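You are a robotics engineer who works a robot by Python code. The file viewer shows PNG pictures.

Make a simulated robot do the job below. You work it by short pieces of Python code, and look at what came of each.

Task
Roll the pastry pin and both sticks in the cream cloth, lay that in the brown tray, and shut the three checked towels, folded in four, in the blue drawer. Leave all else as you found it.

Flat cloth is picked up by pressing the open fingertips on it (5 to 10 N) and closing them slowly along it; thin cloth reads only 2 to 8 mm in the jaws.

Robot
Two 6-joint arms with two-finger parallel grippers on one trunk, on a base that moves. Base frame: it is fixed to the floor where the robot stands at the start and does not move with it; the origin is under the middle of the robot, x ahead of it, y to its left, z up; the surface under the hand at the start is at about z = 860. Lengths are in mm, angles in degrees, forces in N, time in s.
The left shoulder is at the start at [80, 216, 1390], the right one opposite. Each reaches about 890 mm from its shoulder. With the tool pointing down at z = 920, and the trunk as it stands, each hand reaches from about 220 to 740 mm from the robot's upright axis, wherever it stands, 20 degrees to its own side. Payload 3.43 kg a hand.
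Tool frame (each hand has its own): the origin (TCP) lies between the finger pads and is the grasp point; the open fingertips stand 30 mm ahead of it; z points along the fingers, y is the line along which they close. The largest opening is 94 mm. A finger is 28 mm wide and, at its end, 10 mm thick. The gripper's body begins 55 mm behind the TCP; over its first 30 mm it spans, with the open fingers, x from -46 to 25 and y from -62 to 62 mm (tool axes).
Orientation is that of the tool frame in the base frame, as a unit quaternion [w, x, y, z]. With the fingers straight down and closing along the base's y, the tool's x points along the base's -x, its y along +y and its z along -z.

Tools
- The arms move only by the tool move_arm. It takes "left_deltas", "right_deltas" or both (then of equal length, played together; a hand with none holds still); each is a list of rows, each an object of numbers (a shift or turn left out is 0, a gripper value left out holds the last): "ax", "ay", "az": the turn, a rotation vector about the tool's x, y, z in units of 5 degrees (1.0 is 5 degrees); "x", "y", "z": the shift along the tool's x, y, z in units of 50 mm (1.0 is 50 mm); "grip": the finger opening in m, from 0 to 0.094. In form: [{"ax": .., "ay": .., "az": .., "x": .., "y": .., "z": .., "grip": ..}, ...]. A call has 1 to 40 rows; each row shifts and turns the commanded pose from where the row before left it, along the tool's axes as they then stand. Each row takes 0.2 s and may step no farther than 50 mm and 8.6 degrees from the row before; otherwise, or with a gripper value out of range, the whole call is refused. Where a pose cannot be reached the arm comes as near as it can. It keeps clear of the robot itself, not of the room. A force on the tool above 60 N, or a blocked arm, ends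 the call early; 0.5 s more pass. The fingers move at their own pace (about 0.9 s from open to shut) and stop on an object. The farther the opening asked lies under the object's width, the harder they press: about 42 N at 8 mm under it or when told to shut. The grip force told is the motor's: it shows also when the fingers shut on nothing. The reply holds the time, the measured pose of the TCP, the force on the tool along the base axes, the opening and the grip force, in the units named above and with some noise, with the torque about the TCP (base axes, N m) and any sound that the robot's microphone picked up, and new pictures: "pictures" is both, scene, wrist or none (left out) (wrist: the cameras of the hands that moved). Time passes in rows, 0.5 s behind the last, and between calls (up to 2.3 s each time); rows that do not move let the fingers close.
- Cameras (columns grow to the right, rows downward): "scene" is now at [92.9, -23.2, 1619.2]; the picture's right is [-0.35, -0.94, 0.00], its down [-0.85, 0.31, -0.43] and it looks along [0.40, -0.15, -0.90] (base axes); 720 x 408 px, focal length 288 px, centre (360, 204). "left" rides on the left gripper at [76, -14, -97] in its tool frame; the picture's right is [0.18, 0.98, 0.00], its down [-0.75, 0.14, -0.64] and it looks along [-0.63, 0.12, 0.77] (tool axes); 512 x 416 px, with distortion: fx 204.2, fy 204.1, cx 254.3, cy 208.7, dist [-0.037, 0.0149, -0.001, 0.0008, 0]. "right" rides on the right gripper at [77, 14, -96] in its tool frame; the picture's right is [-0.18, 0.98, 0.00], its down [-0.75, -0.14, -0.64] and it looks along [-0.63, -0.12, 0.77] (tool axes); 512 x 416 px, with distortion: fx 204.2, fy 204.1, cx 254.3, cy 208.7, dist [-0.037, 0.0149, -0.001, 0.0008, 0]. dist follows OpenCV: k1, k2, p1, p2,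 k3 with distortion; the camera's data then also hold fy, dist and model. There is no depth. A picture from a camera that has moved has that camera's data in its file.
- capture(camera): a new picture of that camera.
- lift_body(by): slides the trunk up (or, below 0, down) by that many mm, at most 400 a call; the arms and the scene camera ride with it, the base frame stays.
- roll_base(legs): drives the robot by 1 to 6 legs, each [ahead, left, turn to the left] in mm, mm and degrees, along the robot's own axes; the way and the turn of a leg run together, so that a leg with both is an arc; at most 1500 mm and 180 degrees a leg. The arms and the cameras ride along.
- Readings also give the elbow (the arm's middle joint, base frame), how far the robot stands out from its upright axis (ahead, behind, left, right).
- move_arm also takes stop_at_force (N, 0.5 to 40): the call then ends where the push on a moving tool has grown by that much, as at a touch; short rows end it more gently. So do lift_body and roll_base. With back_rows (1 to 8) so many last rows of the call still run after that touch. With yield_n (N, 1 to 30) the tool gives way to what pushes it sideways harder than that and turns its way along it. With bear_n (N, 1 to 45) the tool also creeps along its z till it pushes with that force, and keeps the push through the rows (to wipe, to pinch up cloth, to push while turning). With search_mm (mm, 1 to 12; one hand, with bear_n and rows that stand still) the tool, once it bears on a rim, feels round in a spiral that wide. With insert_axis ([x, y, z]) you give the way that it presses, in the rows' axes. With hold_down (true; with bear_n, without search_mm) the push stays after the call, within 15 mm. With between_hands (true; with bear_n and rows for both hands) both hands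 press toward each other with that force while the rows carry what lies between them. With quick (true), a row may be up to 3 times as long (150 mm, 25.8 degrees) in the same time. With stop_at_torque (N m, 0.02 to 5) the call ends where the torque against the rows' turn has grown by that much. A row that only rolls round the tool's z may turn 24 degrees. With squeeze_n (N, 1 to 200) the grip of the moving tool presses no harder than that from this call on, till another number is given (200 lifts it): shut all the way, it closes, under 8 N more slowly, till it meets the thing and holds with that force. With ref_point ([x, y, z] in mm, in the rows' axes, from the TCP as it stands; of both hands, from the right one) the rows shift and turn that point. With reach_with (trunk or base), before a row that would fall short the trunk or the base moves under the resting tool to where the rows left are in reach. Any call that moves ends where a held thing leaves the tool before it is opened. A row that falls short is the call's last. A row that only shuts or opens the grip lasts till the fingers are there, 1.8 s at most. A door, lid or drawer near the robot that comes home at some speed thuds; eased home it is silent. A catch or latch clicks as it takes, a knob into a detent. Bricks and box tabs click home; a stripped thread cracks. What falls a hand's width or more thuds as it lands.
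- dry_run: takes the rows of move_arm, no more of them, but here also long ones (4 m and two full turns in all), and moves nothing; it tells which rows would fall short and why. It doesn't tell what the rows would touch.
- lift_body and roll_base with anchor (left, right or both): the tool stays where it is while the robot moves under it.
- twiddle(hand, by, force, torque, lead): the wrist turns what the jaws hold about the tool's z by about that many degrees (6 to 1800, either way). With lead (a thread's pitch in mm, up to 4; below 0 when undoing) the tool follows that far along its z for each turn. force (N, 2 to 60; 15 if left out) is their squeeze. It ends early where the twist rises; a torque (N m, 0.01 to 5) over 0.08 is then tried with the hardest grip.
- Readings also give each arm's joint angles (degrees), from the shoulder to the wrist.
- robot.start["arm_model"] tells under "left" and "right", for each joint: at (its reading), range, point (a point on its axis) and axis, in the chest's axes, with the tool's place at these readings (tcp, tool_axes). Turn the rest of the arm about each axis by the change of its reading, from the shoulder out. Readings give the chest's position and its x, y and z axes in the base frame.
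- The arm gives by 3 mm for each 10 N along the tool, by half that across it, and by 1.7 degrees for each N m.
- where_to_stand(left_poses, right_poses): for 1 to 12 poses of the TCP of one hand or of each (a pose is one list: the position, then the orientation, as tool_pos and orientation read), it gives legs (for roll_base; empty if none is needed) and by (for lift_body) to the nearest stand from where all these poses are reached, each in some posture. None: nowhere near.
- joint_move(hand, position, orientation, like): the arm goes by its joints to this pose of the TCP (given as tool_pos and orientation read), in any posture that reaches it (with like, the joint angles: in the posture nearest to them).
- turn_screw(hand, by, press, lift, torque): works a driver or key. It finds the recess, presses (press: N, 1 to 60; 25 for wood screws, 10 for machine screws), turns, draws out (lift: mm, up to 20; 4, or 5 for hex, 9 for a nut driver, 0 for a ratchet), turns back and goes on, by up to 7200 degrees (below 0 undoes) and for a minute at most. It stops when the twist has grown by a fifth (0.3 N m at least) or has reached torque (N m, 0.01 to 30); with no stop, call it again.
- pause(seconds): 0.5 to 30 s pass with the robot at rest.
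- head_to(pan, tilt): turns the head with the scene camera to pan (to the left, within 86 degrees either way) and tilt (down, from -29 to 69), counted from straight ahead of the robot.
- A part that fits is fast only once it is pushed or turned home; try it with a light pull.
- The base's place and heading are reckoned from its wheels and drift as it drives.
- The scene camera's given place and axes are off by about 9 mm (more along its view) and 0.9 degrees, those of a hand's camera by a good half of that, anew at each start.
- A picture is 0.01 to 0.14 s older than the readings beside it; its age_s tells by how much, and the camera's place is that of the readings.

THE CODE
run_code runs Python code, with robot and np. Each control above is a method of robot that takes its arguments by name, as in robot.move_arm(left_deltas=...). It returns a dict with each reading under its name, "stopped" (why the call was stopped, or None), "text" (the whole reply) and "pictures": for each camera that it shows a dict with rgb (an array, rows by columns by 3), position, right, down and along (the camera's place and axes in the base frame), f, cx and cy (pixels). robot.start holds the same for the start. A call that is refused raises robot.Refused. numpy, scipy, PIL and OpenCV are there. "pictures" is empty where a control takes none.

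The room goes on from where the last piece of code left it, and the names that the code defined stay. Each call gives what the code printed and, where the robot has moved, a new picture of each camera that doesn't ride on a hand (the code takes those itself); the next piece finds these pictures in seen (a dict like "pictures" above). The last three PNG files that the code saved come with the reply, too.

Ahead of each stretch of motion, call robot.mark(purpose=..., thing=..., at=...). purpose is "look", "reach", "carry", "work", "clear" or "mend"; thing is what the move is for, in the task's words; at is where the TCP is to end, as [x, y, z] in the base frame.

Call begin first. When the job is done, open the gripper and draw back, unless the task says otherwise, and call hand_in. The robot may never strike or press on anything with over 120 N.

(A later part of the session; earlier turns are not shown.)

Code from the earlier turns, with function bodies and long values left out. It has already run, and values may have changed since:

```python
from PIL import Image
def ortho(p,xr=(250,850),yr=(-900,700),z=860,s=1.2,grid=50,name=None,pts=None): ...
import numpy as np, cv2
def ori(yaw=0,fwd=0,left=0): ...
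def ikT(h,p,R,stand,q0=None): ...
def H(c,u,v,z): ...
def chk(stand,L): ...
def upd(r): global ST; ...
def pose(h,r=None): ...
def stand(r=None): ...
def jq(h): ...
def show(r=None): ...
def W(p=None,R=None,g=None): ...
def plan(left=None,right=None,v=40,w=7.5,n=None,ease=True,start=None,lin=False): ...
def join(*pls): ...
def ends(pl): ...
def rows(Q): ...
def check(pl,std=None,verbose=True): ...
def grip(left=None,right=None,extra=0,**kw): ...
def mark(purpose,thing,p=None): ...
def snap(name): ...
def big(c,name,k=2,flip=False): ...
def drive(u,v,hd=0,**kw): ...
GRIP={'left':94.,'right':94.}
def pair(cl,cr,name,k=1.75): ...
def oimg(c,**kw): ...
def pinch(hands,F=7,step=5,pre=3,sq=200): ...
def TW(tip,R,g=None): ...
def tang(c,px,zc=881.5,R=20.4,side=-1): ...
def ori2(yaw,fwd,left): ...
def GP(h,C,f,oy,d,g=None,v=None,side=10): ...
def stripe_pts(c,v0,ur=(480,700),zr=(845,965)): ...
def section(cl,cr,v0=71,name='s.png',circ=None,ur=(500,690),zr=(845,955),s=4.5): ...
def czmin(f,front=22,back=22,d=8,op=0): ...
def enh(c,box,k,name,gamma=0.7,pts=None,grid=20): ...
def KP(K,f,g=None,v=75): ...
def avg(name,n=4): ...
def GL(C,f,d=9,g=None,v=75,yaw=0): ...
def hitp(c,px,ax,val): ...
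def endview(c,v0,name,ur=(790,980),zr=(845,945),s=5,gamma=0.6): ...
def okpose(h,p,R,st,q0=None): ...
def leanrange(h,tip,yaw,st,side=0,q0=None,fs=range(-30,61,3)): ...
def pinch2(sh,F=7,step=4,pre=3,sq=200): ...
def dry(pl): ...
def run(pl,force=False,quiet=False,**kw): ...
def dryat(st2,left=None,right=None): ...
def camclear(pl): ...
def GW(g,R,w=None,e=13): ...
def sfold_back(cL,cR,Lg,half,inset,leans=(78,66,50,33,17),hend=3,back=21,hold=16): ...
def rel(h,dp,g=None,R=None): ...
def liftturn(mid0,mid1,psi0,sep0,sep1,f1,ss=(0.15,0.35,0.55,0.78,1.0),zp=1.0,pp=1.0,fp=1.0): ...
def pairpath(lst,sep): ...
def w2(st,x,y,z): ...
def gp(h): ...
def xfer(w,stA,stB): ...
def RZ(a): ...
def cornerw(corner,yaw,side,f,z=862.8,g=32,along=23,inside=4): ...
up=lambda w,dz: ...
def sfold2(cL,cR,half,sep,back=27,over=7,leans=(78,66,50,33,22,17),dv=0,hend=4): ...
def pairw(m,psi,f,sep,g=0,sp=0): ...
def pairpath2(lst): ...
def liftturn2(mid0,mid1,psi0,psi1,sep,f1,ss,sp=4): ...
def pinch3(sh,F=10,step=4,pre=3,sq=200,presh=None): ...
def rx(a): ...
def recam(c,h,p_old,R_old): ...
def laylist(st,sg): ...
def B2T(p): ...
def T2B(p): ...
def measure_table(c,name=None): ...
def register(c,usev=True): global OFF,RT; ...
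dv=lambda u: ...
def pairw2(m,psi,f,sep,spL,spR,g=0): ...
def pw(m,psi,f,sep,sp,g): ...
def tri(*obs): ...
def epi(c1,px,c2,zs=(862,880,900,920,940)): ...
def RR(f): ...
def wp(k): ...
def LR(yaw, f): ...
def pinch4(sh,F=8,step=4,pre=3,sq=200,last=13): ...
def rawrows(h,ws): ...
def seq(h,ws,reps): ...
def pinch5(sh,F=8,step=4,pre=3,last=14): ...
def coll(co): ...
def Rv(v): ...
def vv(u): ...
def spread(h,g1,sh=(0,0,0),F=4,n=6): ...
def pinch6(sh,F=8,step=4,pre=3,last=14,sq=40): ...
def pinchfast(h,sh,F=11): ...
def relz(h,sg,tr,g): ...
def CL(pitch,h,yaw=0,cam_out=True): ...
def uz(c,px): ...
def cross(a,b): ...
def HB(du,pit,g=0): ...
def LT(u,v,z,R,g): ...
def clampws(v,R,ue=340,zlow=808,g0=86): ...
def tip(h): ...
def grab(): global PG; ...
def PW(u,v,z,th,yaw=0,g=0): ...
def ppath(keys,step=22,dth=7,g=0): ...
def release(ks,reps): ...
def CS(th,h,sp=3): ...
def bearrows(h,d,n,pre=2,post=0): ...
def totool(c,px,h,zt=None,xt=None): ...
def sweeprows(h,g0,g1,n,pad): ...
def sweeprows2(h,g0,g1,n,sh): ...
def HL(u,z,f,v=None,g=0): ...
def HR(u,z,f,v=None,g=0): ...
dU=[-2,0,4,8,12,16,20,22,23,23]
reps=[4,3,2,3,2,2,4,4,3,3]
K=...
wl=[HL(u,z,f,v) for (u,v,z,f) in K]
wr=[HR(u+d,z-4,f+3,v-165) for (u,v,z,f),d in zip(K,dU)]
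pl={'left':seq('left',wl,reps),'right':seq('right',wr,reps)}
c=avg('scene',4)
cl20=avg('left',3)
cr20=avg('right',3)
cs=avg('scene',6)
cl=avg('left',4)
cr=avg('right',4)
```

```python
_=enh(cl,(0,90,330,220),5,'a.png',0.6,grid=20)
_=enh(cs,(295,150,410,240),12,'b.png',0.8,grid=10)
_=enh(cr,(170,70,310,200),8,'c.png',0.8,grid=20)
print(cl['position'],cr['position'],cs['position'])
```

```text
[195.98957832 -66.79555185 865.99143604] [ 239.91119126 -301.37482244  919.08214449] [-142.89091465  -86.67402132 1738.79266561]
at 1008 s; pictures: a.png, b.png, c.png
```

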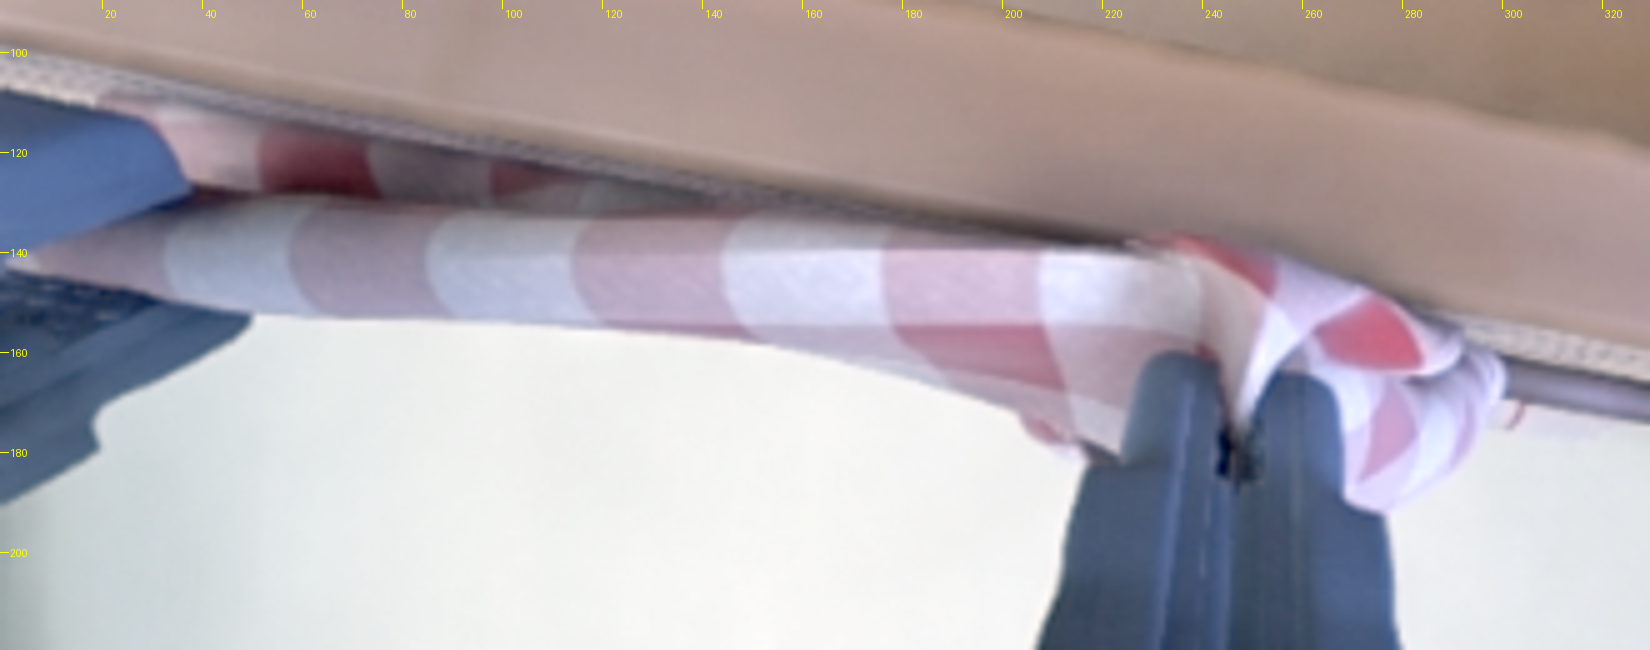

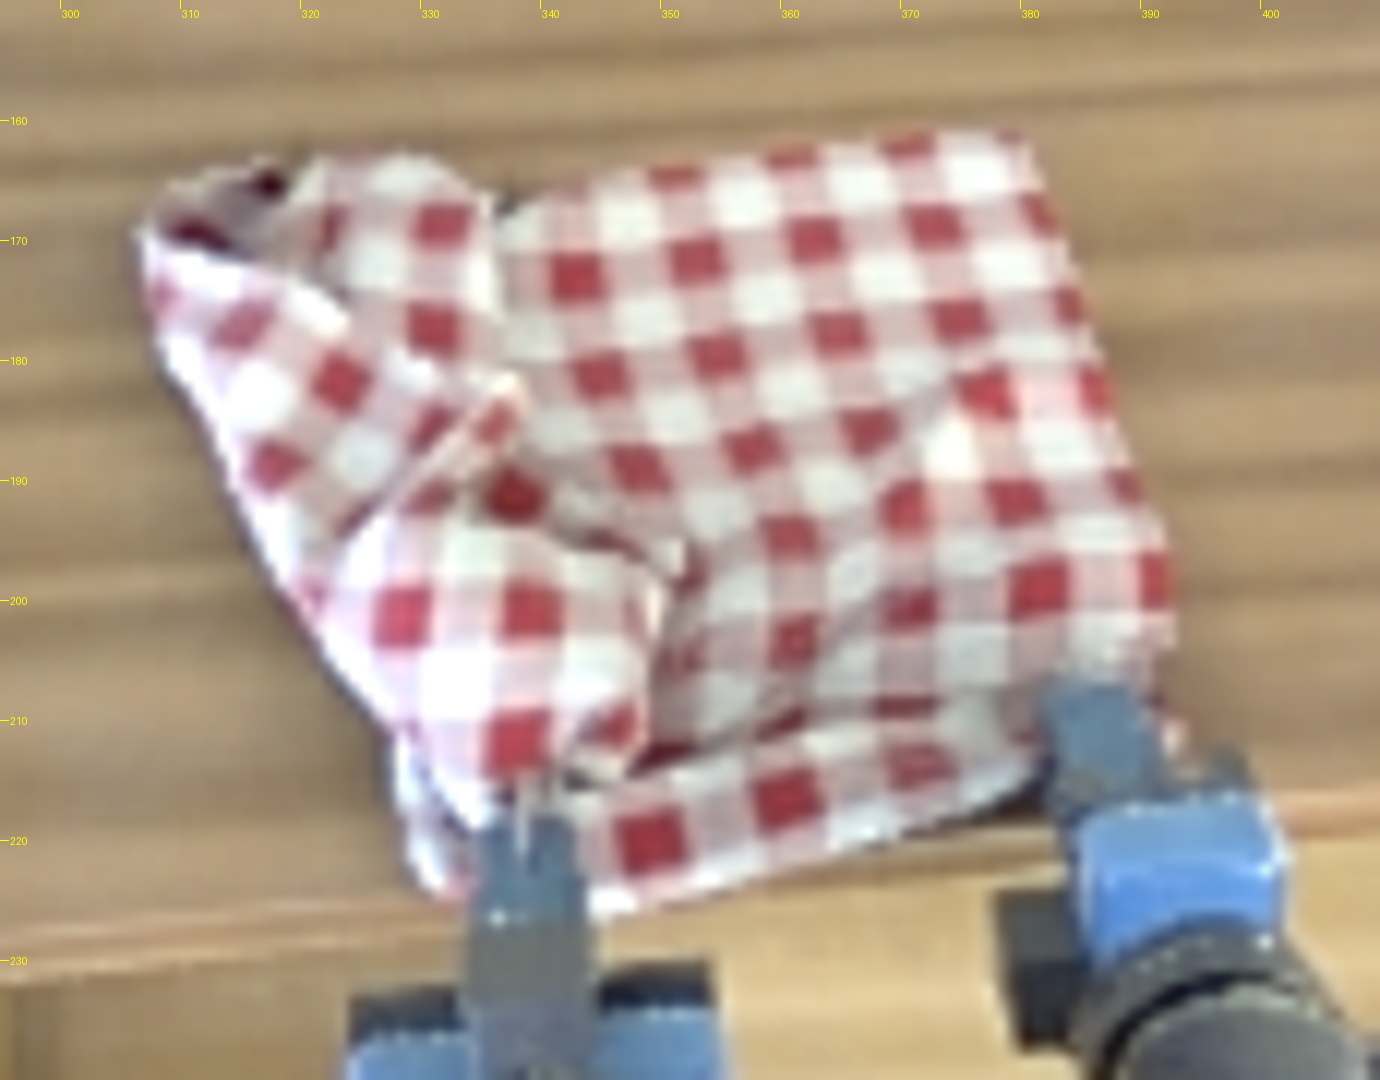

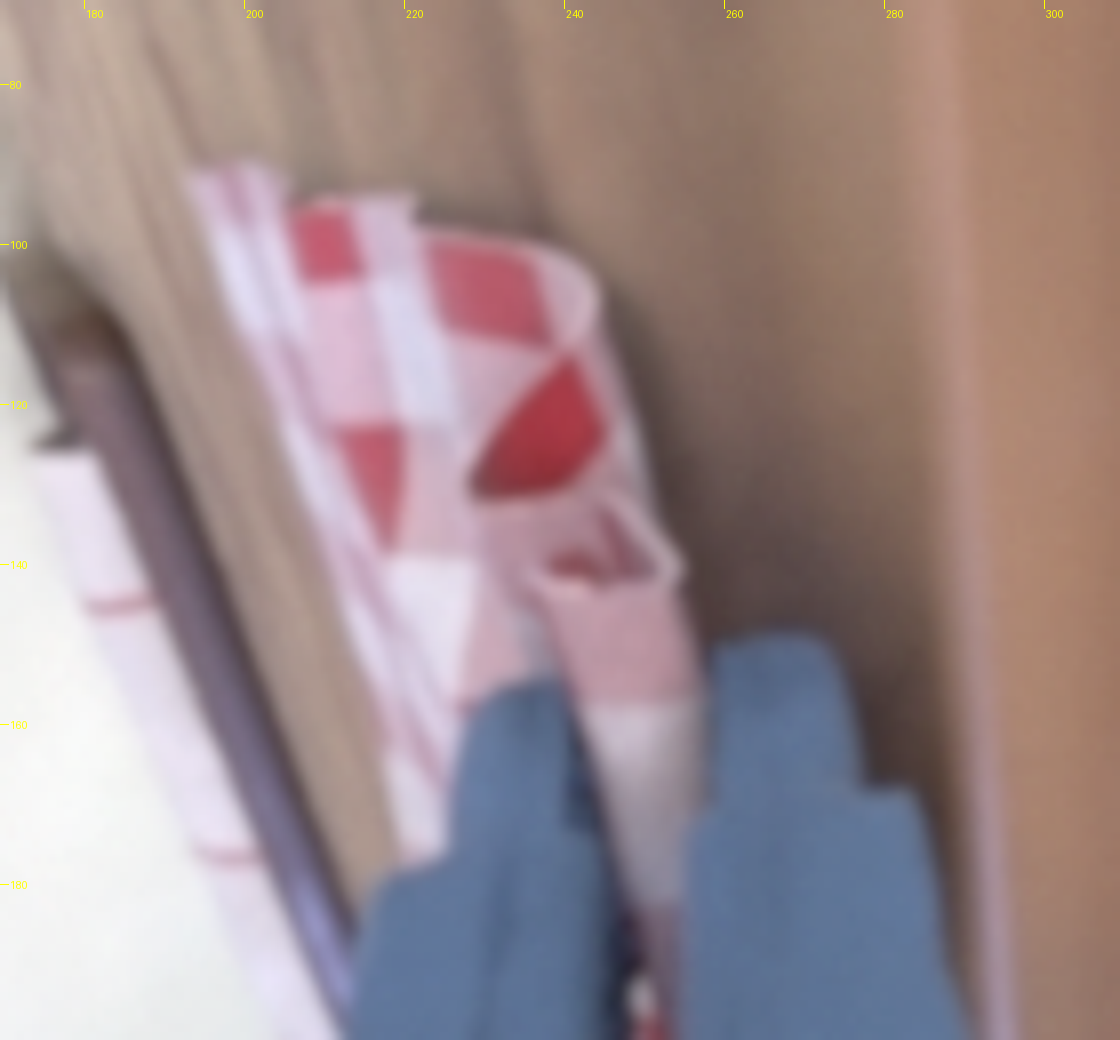

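```python
mark('mend','red checked towel',[349,-140,868])
Lw=[TW([324,-58,884],ori(0,47),0),TW([326,-57,880],ori(0,30),0),TW([349,-57,872],ori(0,22),0)]
Rw=[TW([332,-225,877],CS(47,'right',2),0),TW([324,-226,869],CS(70,'right',2),0),TW([347,-226,866],CS(80,'right',2),0)]
pl={'left':seq('left',Lw,[4,4,4]),'right':seq('right',Rw,[4,4,4])}
d=dry(pl)
print(camclear(pl))
```

```text
DRY: every row is in reach
113.76385925948885
at 1008 s; pictures: scene
```

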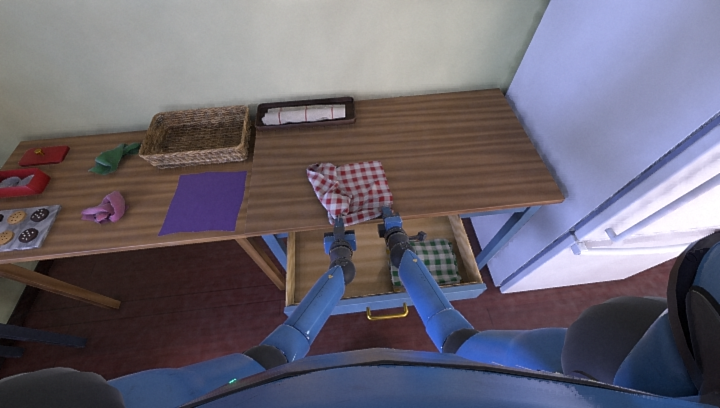

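```python
r=run(pl)
cs=avg('scene',6); cl=avg('left',4); cr=avg('right',4)
_=ortho(cs,(250,750),(-400,200),z=862,s=2,grid=50,name='b.png')
pair(cl,cr,'c.png')
```

```text
check left rows 12 err 0.0@3 min [-34.   4.  61. -80. -62.  27.] max [-24.  20.  74. -10. -31.  94.] dq 14 elbow zmin 1142 lowest 846.5
 check right rows 12 err 0.1@1 min [-12.  -0.  60. -74. -72. -83.] max [ -8.  22.  80.   1.  -8. -11.] dq 41 elbow zmin 1138 lowest 858.0
left p [337.8 -57.9 900. ] z [ 0.37 -0.01 -0.93] y [ 0.    1.   -0.01] w 4.3 gf 41.7 F [-2.7 -1.1  2. ] q [-24  20  62 -10 -62  27]
right p [ 342.2 -227.1  895.9] z [ 0.18  0.03 -0.98] y [-0.98 -0.   -0.18] w 10.3 gf 36.4 F [-1.   3.5  1.3] q [ -8  22  61   0 -72 -83]
stand [-246.3  -82.2   -0.1 1500.3] t 1011.4 stopped None ["left joints allow a turn about the tool's z of: [200.0, -140.0]", "right joints allow a turn about the tool's z of: [250.0, -90.0]"]
at 1011 s; pictures: scene, b.png, c.png
```

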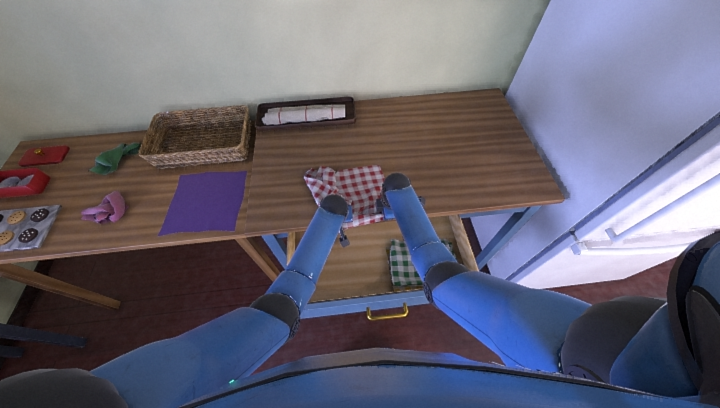

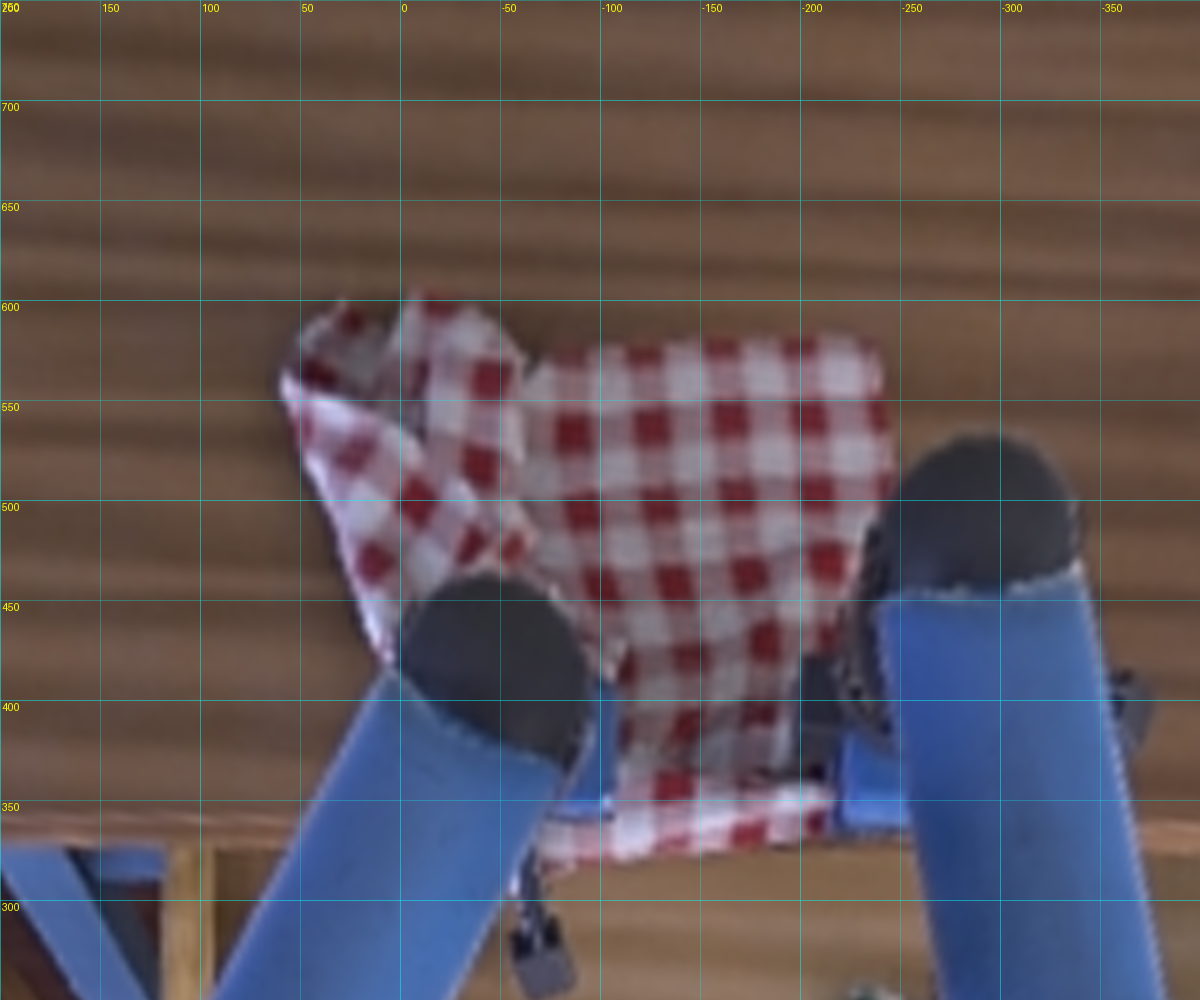

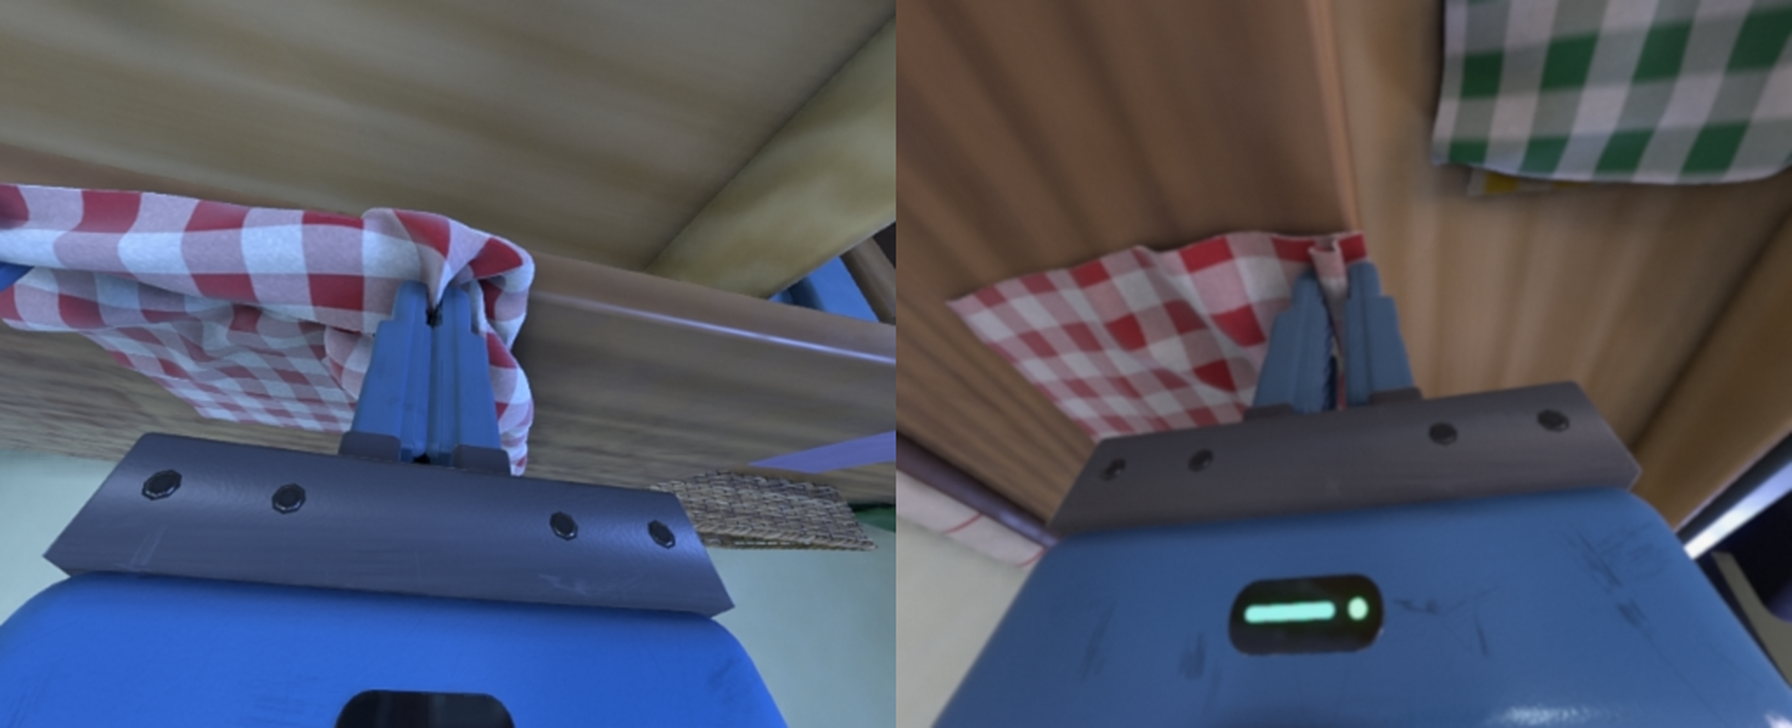

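```python
mark('clear','red checked towel',[290,-140,930])
Lw=[TW([349,-57,868],ori(0,22),0),TW([349,-55,867],ori(0,22),34),TW([349,-55,867],ori(0,22),40),TW([338,-52,900],ori(0,28),40),TW([300,-30,935],ori(0,45),40)]
Rw=[TW([347,-226,864.5],CS(82,'right',2),0),TW([342,-226,865],CS(82,'right',2),34),TW([338,-226,866],CS(82,'right',2),50),TW([330,-228,903],CS(76,'right',2),50),TW([300,-235,940],CS(55,'right',2),44)]
pl={'left':seq('left',Lw,[1,3,2,3,4]),'right':seq('right',Rw,[1,3,2,3,4])}
r=run(pl,quiet=True); show()
cs=avg('scene',6); cl=avg('left',4); cr=avg('right',4)
_=ortho(cs,(250,700),(-350,150),z=862,s=2.4,grid=50,name='b.png')
pair(cl,cr,'c.png')
```

```text
left p [279.5 -29.5 955. ] z [ 0.71  0.01 -0.71] y [-0.    1.    0.01] w 40.3 gf 0.1 F [ 1.  -0.2  0.2] q [-29  -2  92 -26 -52  38]
right p [ 282.9 -236.5  964.6] z [ 0.57  0.04 -0.82] y [-0.82  0.01 -0.57] w 44.4 gf 0.2 F [ 0.8  0.9 -4.9] q [ -9  -3  99  -4 -61 -80]
stand [-246.1  -82.1   -0.1 1500.2] t 1014.5 stopped None ["left joints allow a turn about the tool's z of: [210.0, -130.0]", "right joints allow a turn about the tool's z of: [250.0, -90.0]"]
at 1015 s; pictures: scene, b.png, c.png
```

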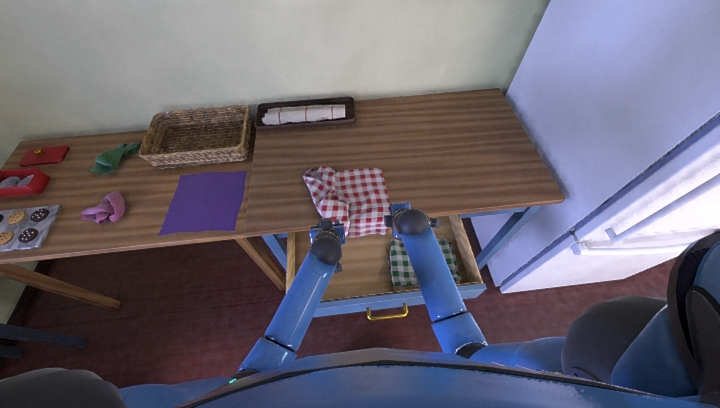

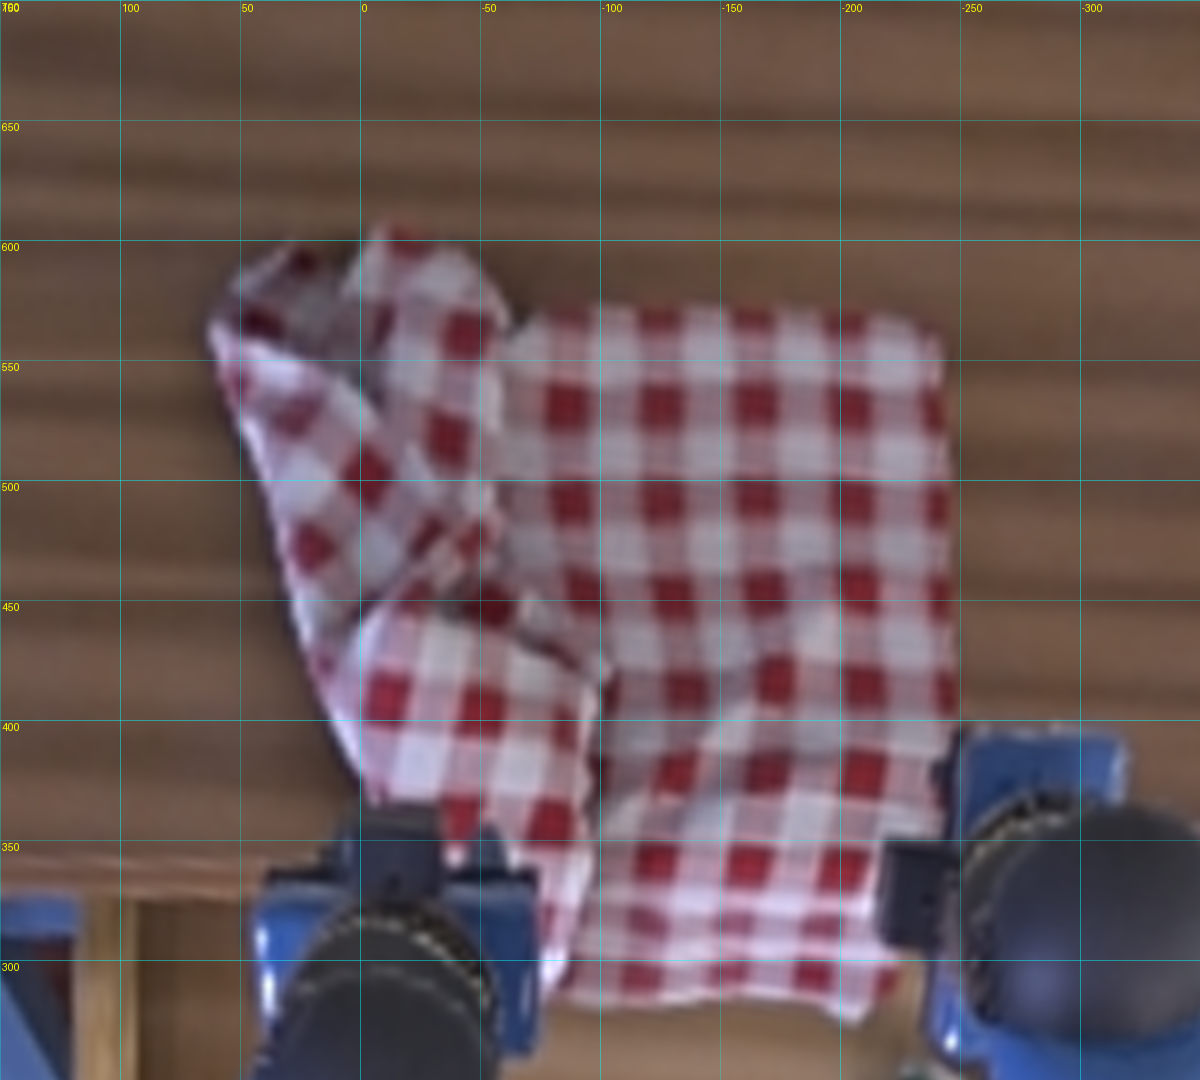

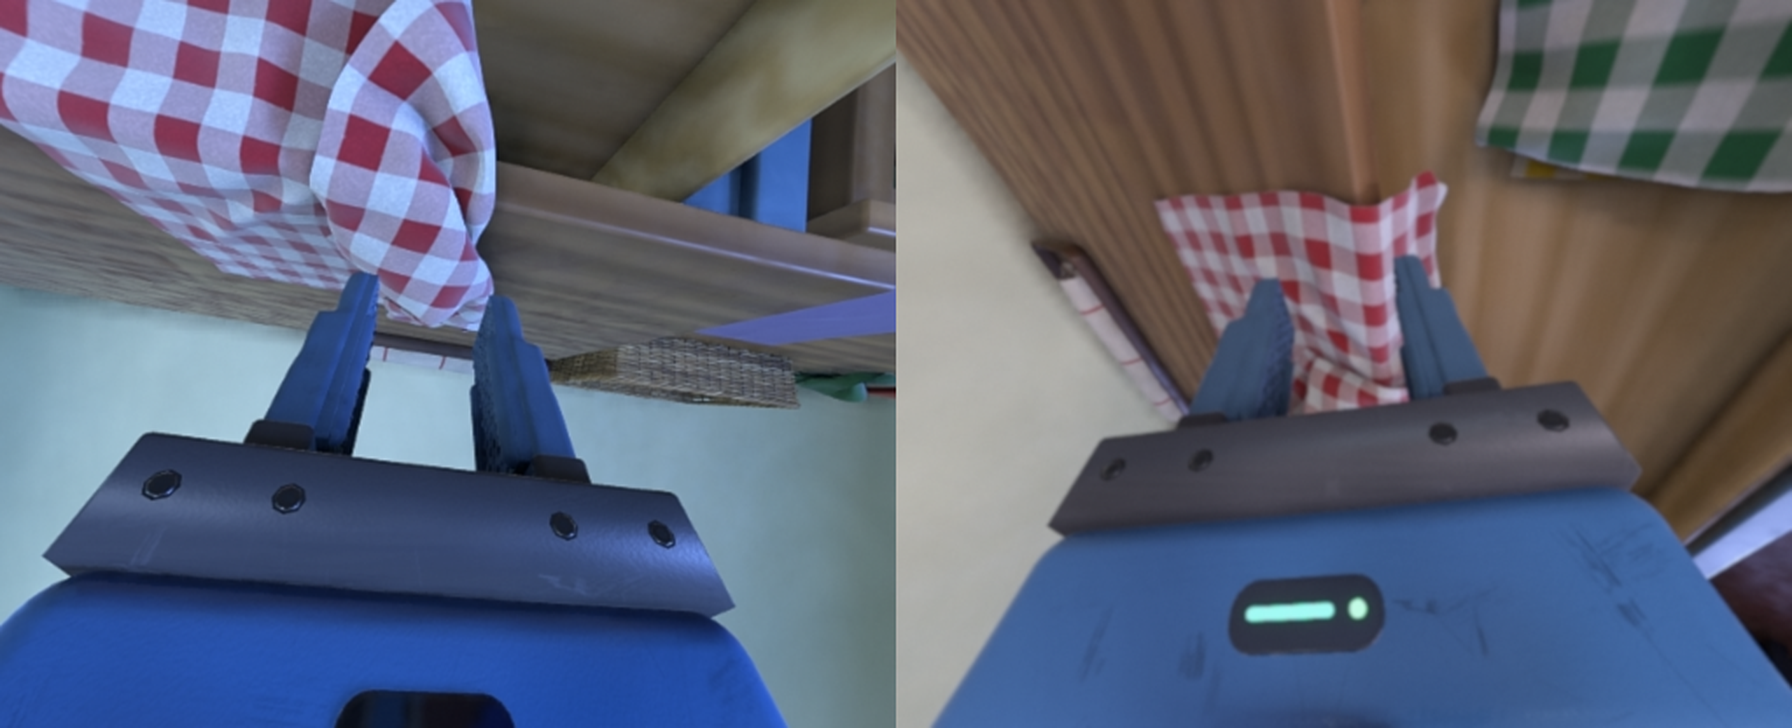

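```python
d=dict(cl); 
im=cl['rgb'][0:230,120:330][::-1,::-1]
Image.fromarray(im).resize((210*5,230*5),Image.LANCZOS).save('a.png')
_=enh(cs,(295,155,400,245),12,'b.png',0.8,grid=10)
_=enh(cr,(200,170,330,250),10,'c.png',0.8,grid=20)
```

```text
at 1015 s; pictures: a.png, b.png, c.png
```

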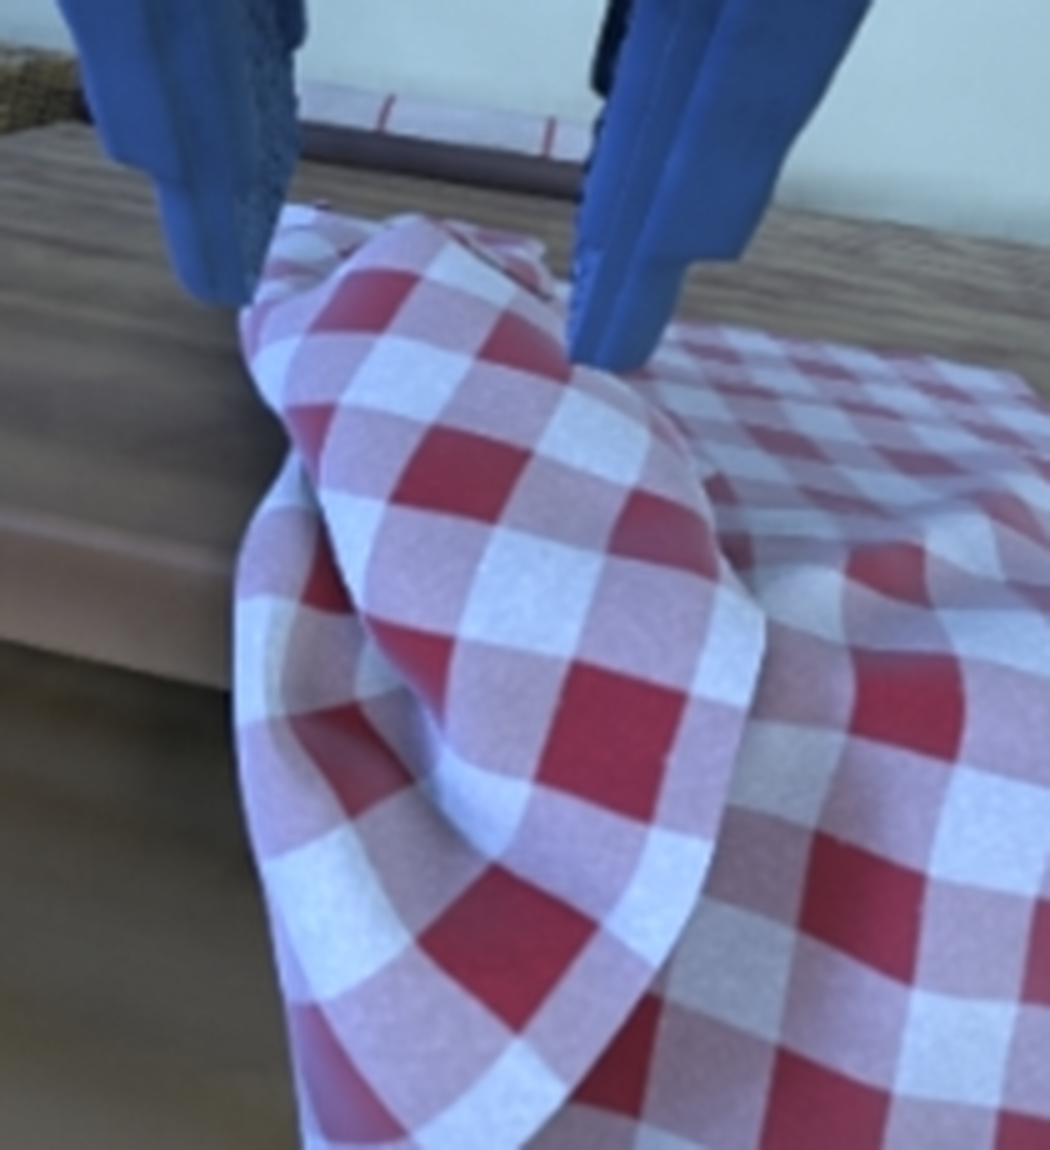

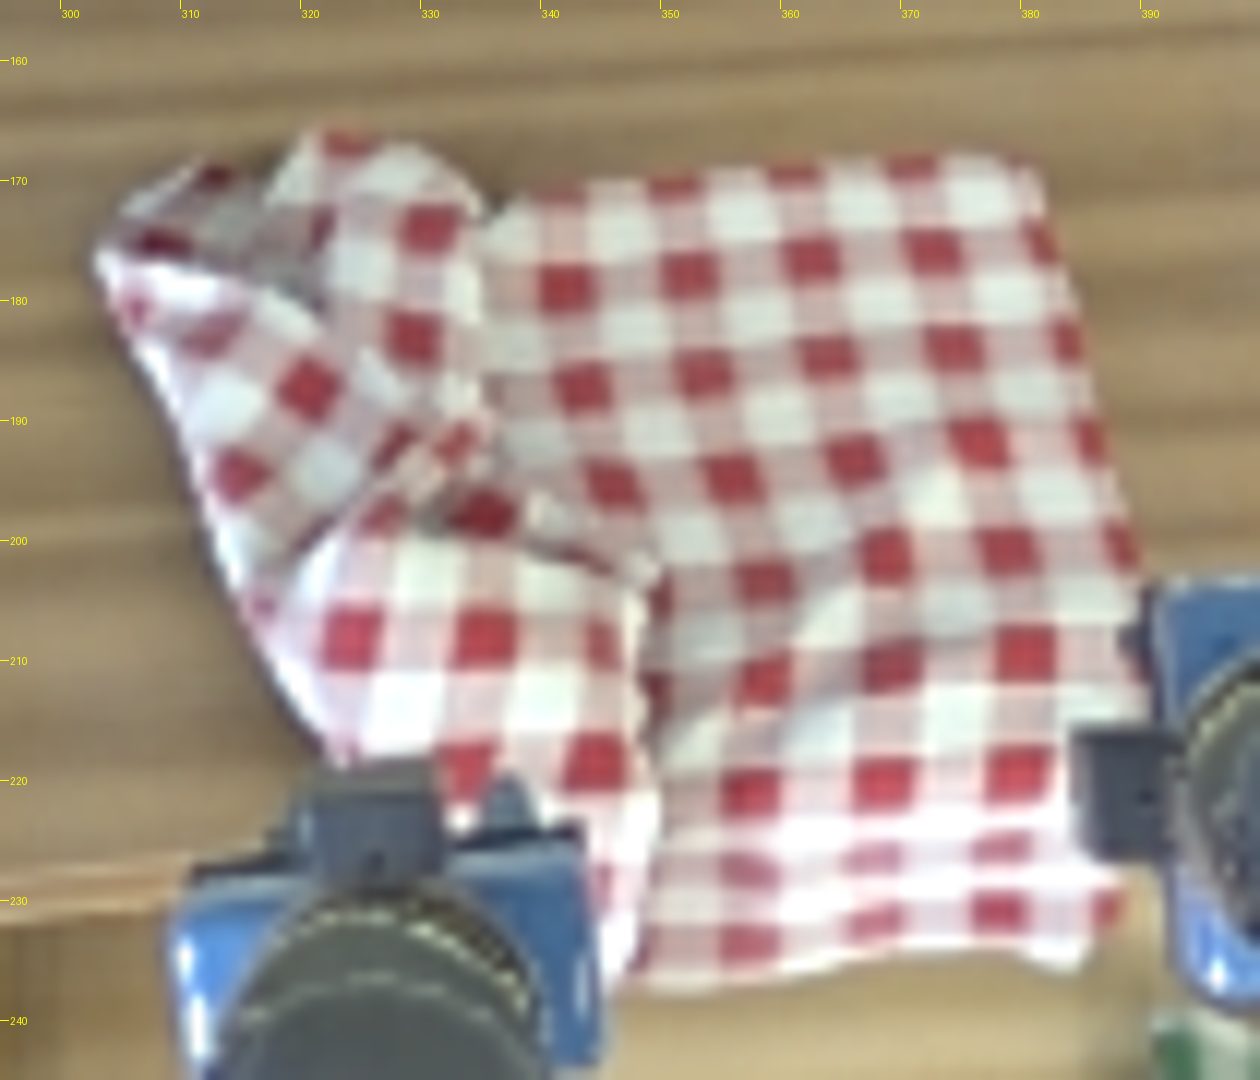

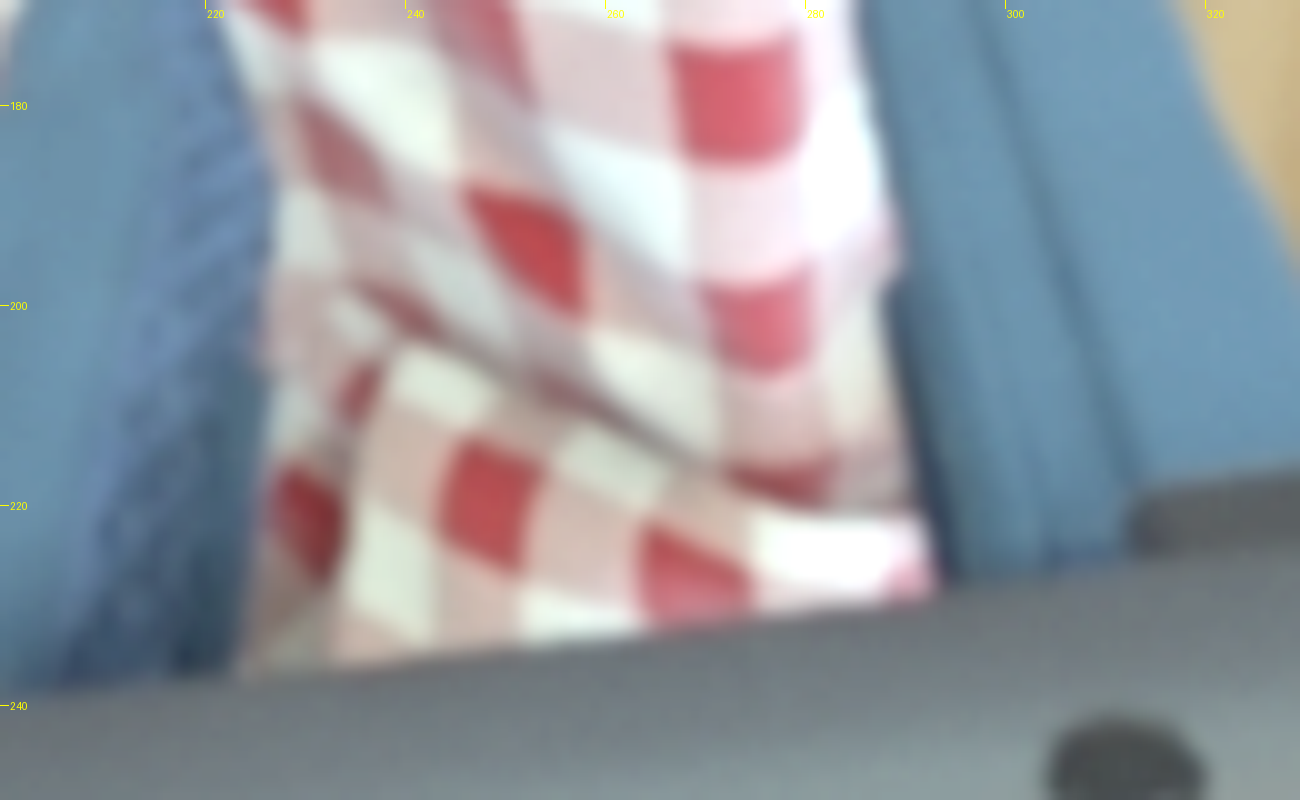

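```python
mark('reach','red checked towel',[450,-140,925])
r=upd(robot.lift_body(by=-160,anchor='both')); show()
pl=plan(left=[W([245,10,945],CL(35,'left',-10)@np.eye(3),50),W([230,55,910],CL(20,'left',-10),60)],
        right=[TW([370,-200,945],RZ(35)@ori(0,38),60),TW([455,-140,925],ori(0,32),78)],v=30,w=8)
d=dry(pl); print({h:len(q) for h,q in pl.items()})
for h in pl:
    print(h,[ (q[0].round().tolist(), q[1][:,0].round(2).tolist()) for q in pl[h][::3]])
```

```text
left p [279.4 -29.3 955.3] z [ 0.71  0.01 -0.71] y [-0.    1.    0.01] w 40.3 gf 0.1 F [ 1.5  0.1 -0.3] q [-29   1 117 -20 -78  25]
right p [ 283.5 -236.7  964.7] z [ 0.57  0.04 -0.82] y [-0.82  0.01 -0.57] w 44.4 gf 0.1 F [ 0.1  1.9 -3.8] q [ -9   3 122  -3 -90 -82]
stand [-246.1  -82.2   -0.1 1341.7] t 1017.8 stopped None []
DRY: every row is in reach
{'left': 29, 'right': 29}
left [([279.0, -29.0, 955.0], [-0.71, 0.0, -0.71]), ([276.0, -29.0, 955.0], [-0.65, 0.33, -0.68]), ([271.0, -26.0, 955.0], [-0.48, 0.67, -0.57]), ([266.0, -21.0, 953.0], [-0.28, 0.87, -0.4]), ([260.0, -14.0, 952.0], [-0.08, 0.97, -0.23]), ([255.0, -6.0, 950.0], [0.06, 0.99, -0.1]), ([249.0, 3.0, 947.0], [0.15, 0.99, -0.02]), ([243.0, 13.0, 943.0], [0.18, 0.98, 0.0]), ([237.0, 31.0, 930.0], [0.19, 0.98, 0.0]), ([231.0, 52.0, 913.0], [0.18, 0.98, 0.0])]
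right [([283.0, -237.0, 965.0], [0.01, -1.0, -0.04]), ([285.0, -236.0, 966.0], [-0.02, -0.98, -0.19]), ([290.0, -235.0, 967.0], [-0.1, -0.93, -0.36]), ([299.0, -232.0, 968.0], [-0.21, -0.85, -0.48]), ([311.0, -228.0, 968.0], [-0.33, -0.75, -0.57]), ([325.0, -223.0, 969.0], [-0.46, -0.64, -0.62]), ([342.0, -216.0, 969.0], [-0.57, -0.53, -0.63]), ([361.0, -207.0, 968.0], [-0.67, -0.42, -0.61]), ([393.0, -181.0, 962.0], [-0.78, -0.25, -0.58]), ([433.0, -146.0, 952.0], [-0.84, -0.04, -0.54])]
at 1018 s; pictures: scene
```

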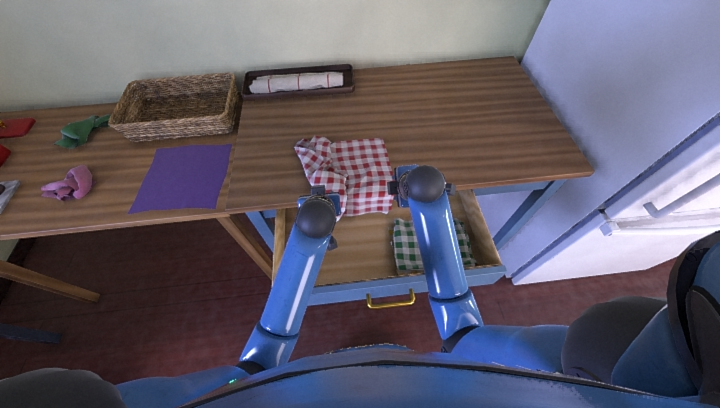

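```python
pl=plan(left=[W([230,55,910],CL(20,'left',-10),60)],right=[TW([455,-140,925],ori(0,32),78)],v=30,w=8)
print({h:len(q) for h,q in pl.items()})
r=run(pl,quiet=True); show()
cs=avg('scene',6); cl=avg('left',4); cr=avg('right',4)
pair(cl,cr,'c.png')
Image.fromarray(cr['rgb'][::-1,::-1]).resize((512*3,416*3),Image.LANCZOS).save('a.png')
```

```text
{'left': 15, 'right': 15}
left p [230.4  55.3 908.9] z [ 0.93 -0.17 -0.34] y [ 0.33 -0.06  0.94] w 58.3 gf 0.1 F [ 2.5 -1.  -3.1] q [-12 -23 117  -4 -24 -85]
right p [ 438.7 -139.9  950.2] z [ 0.53 -0.   -0.85] y [-0.    1.   -0.01] w 78.5 gf 0.0 F [ 0.   0.2 -2.4] q [-18  30  82 -10 -80  17]
stand [-246.3  -82.1   -0.1 1341.8] t 1021.5 stopped None ["left joints allow a turn about the tool's z of: [80.0, -260.0]", "right joints allow a turn about the tool's z of: [150.0, -180.0]"]
at 1022 s; pictures: scene, c.png, a.png
```

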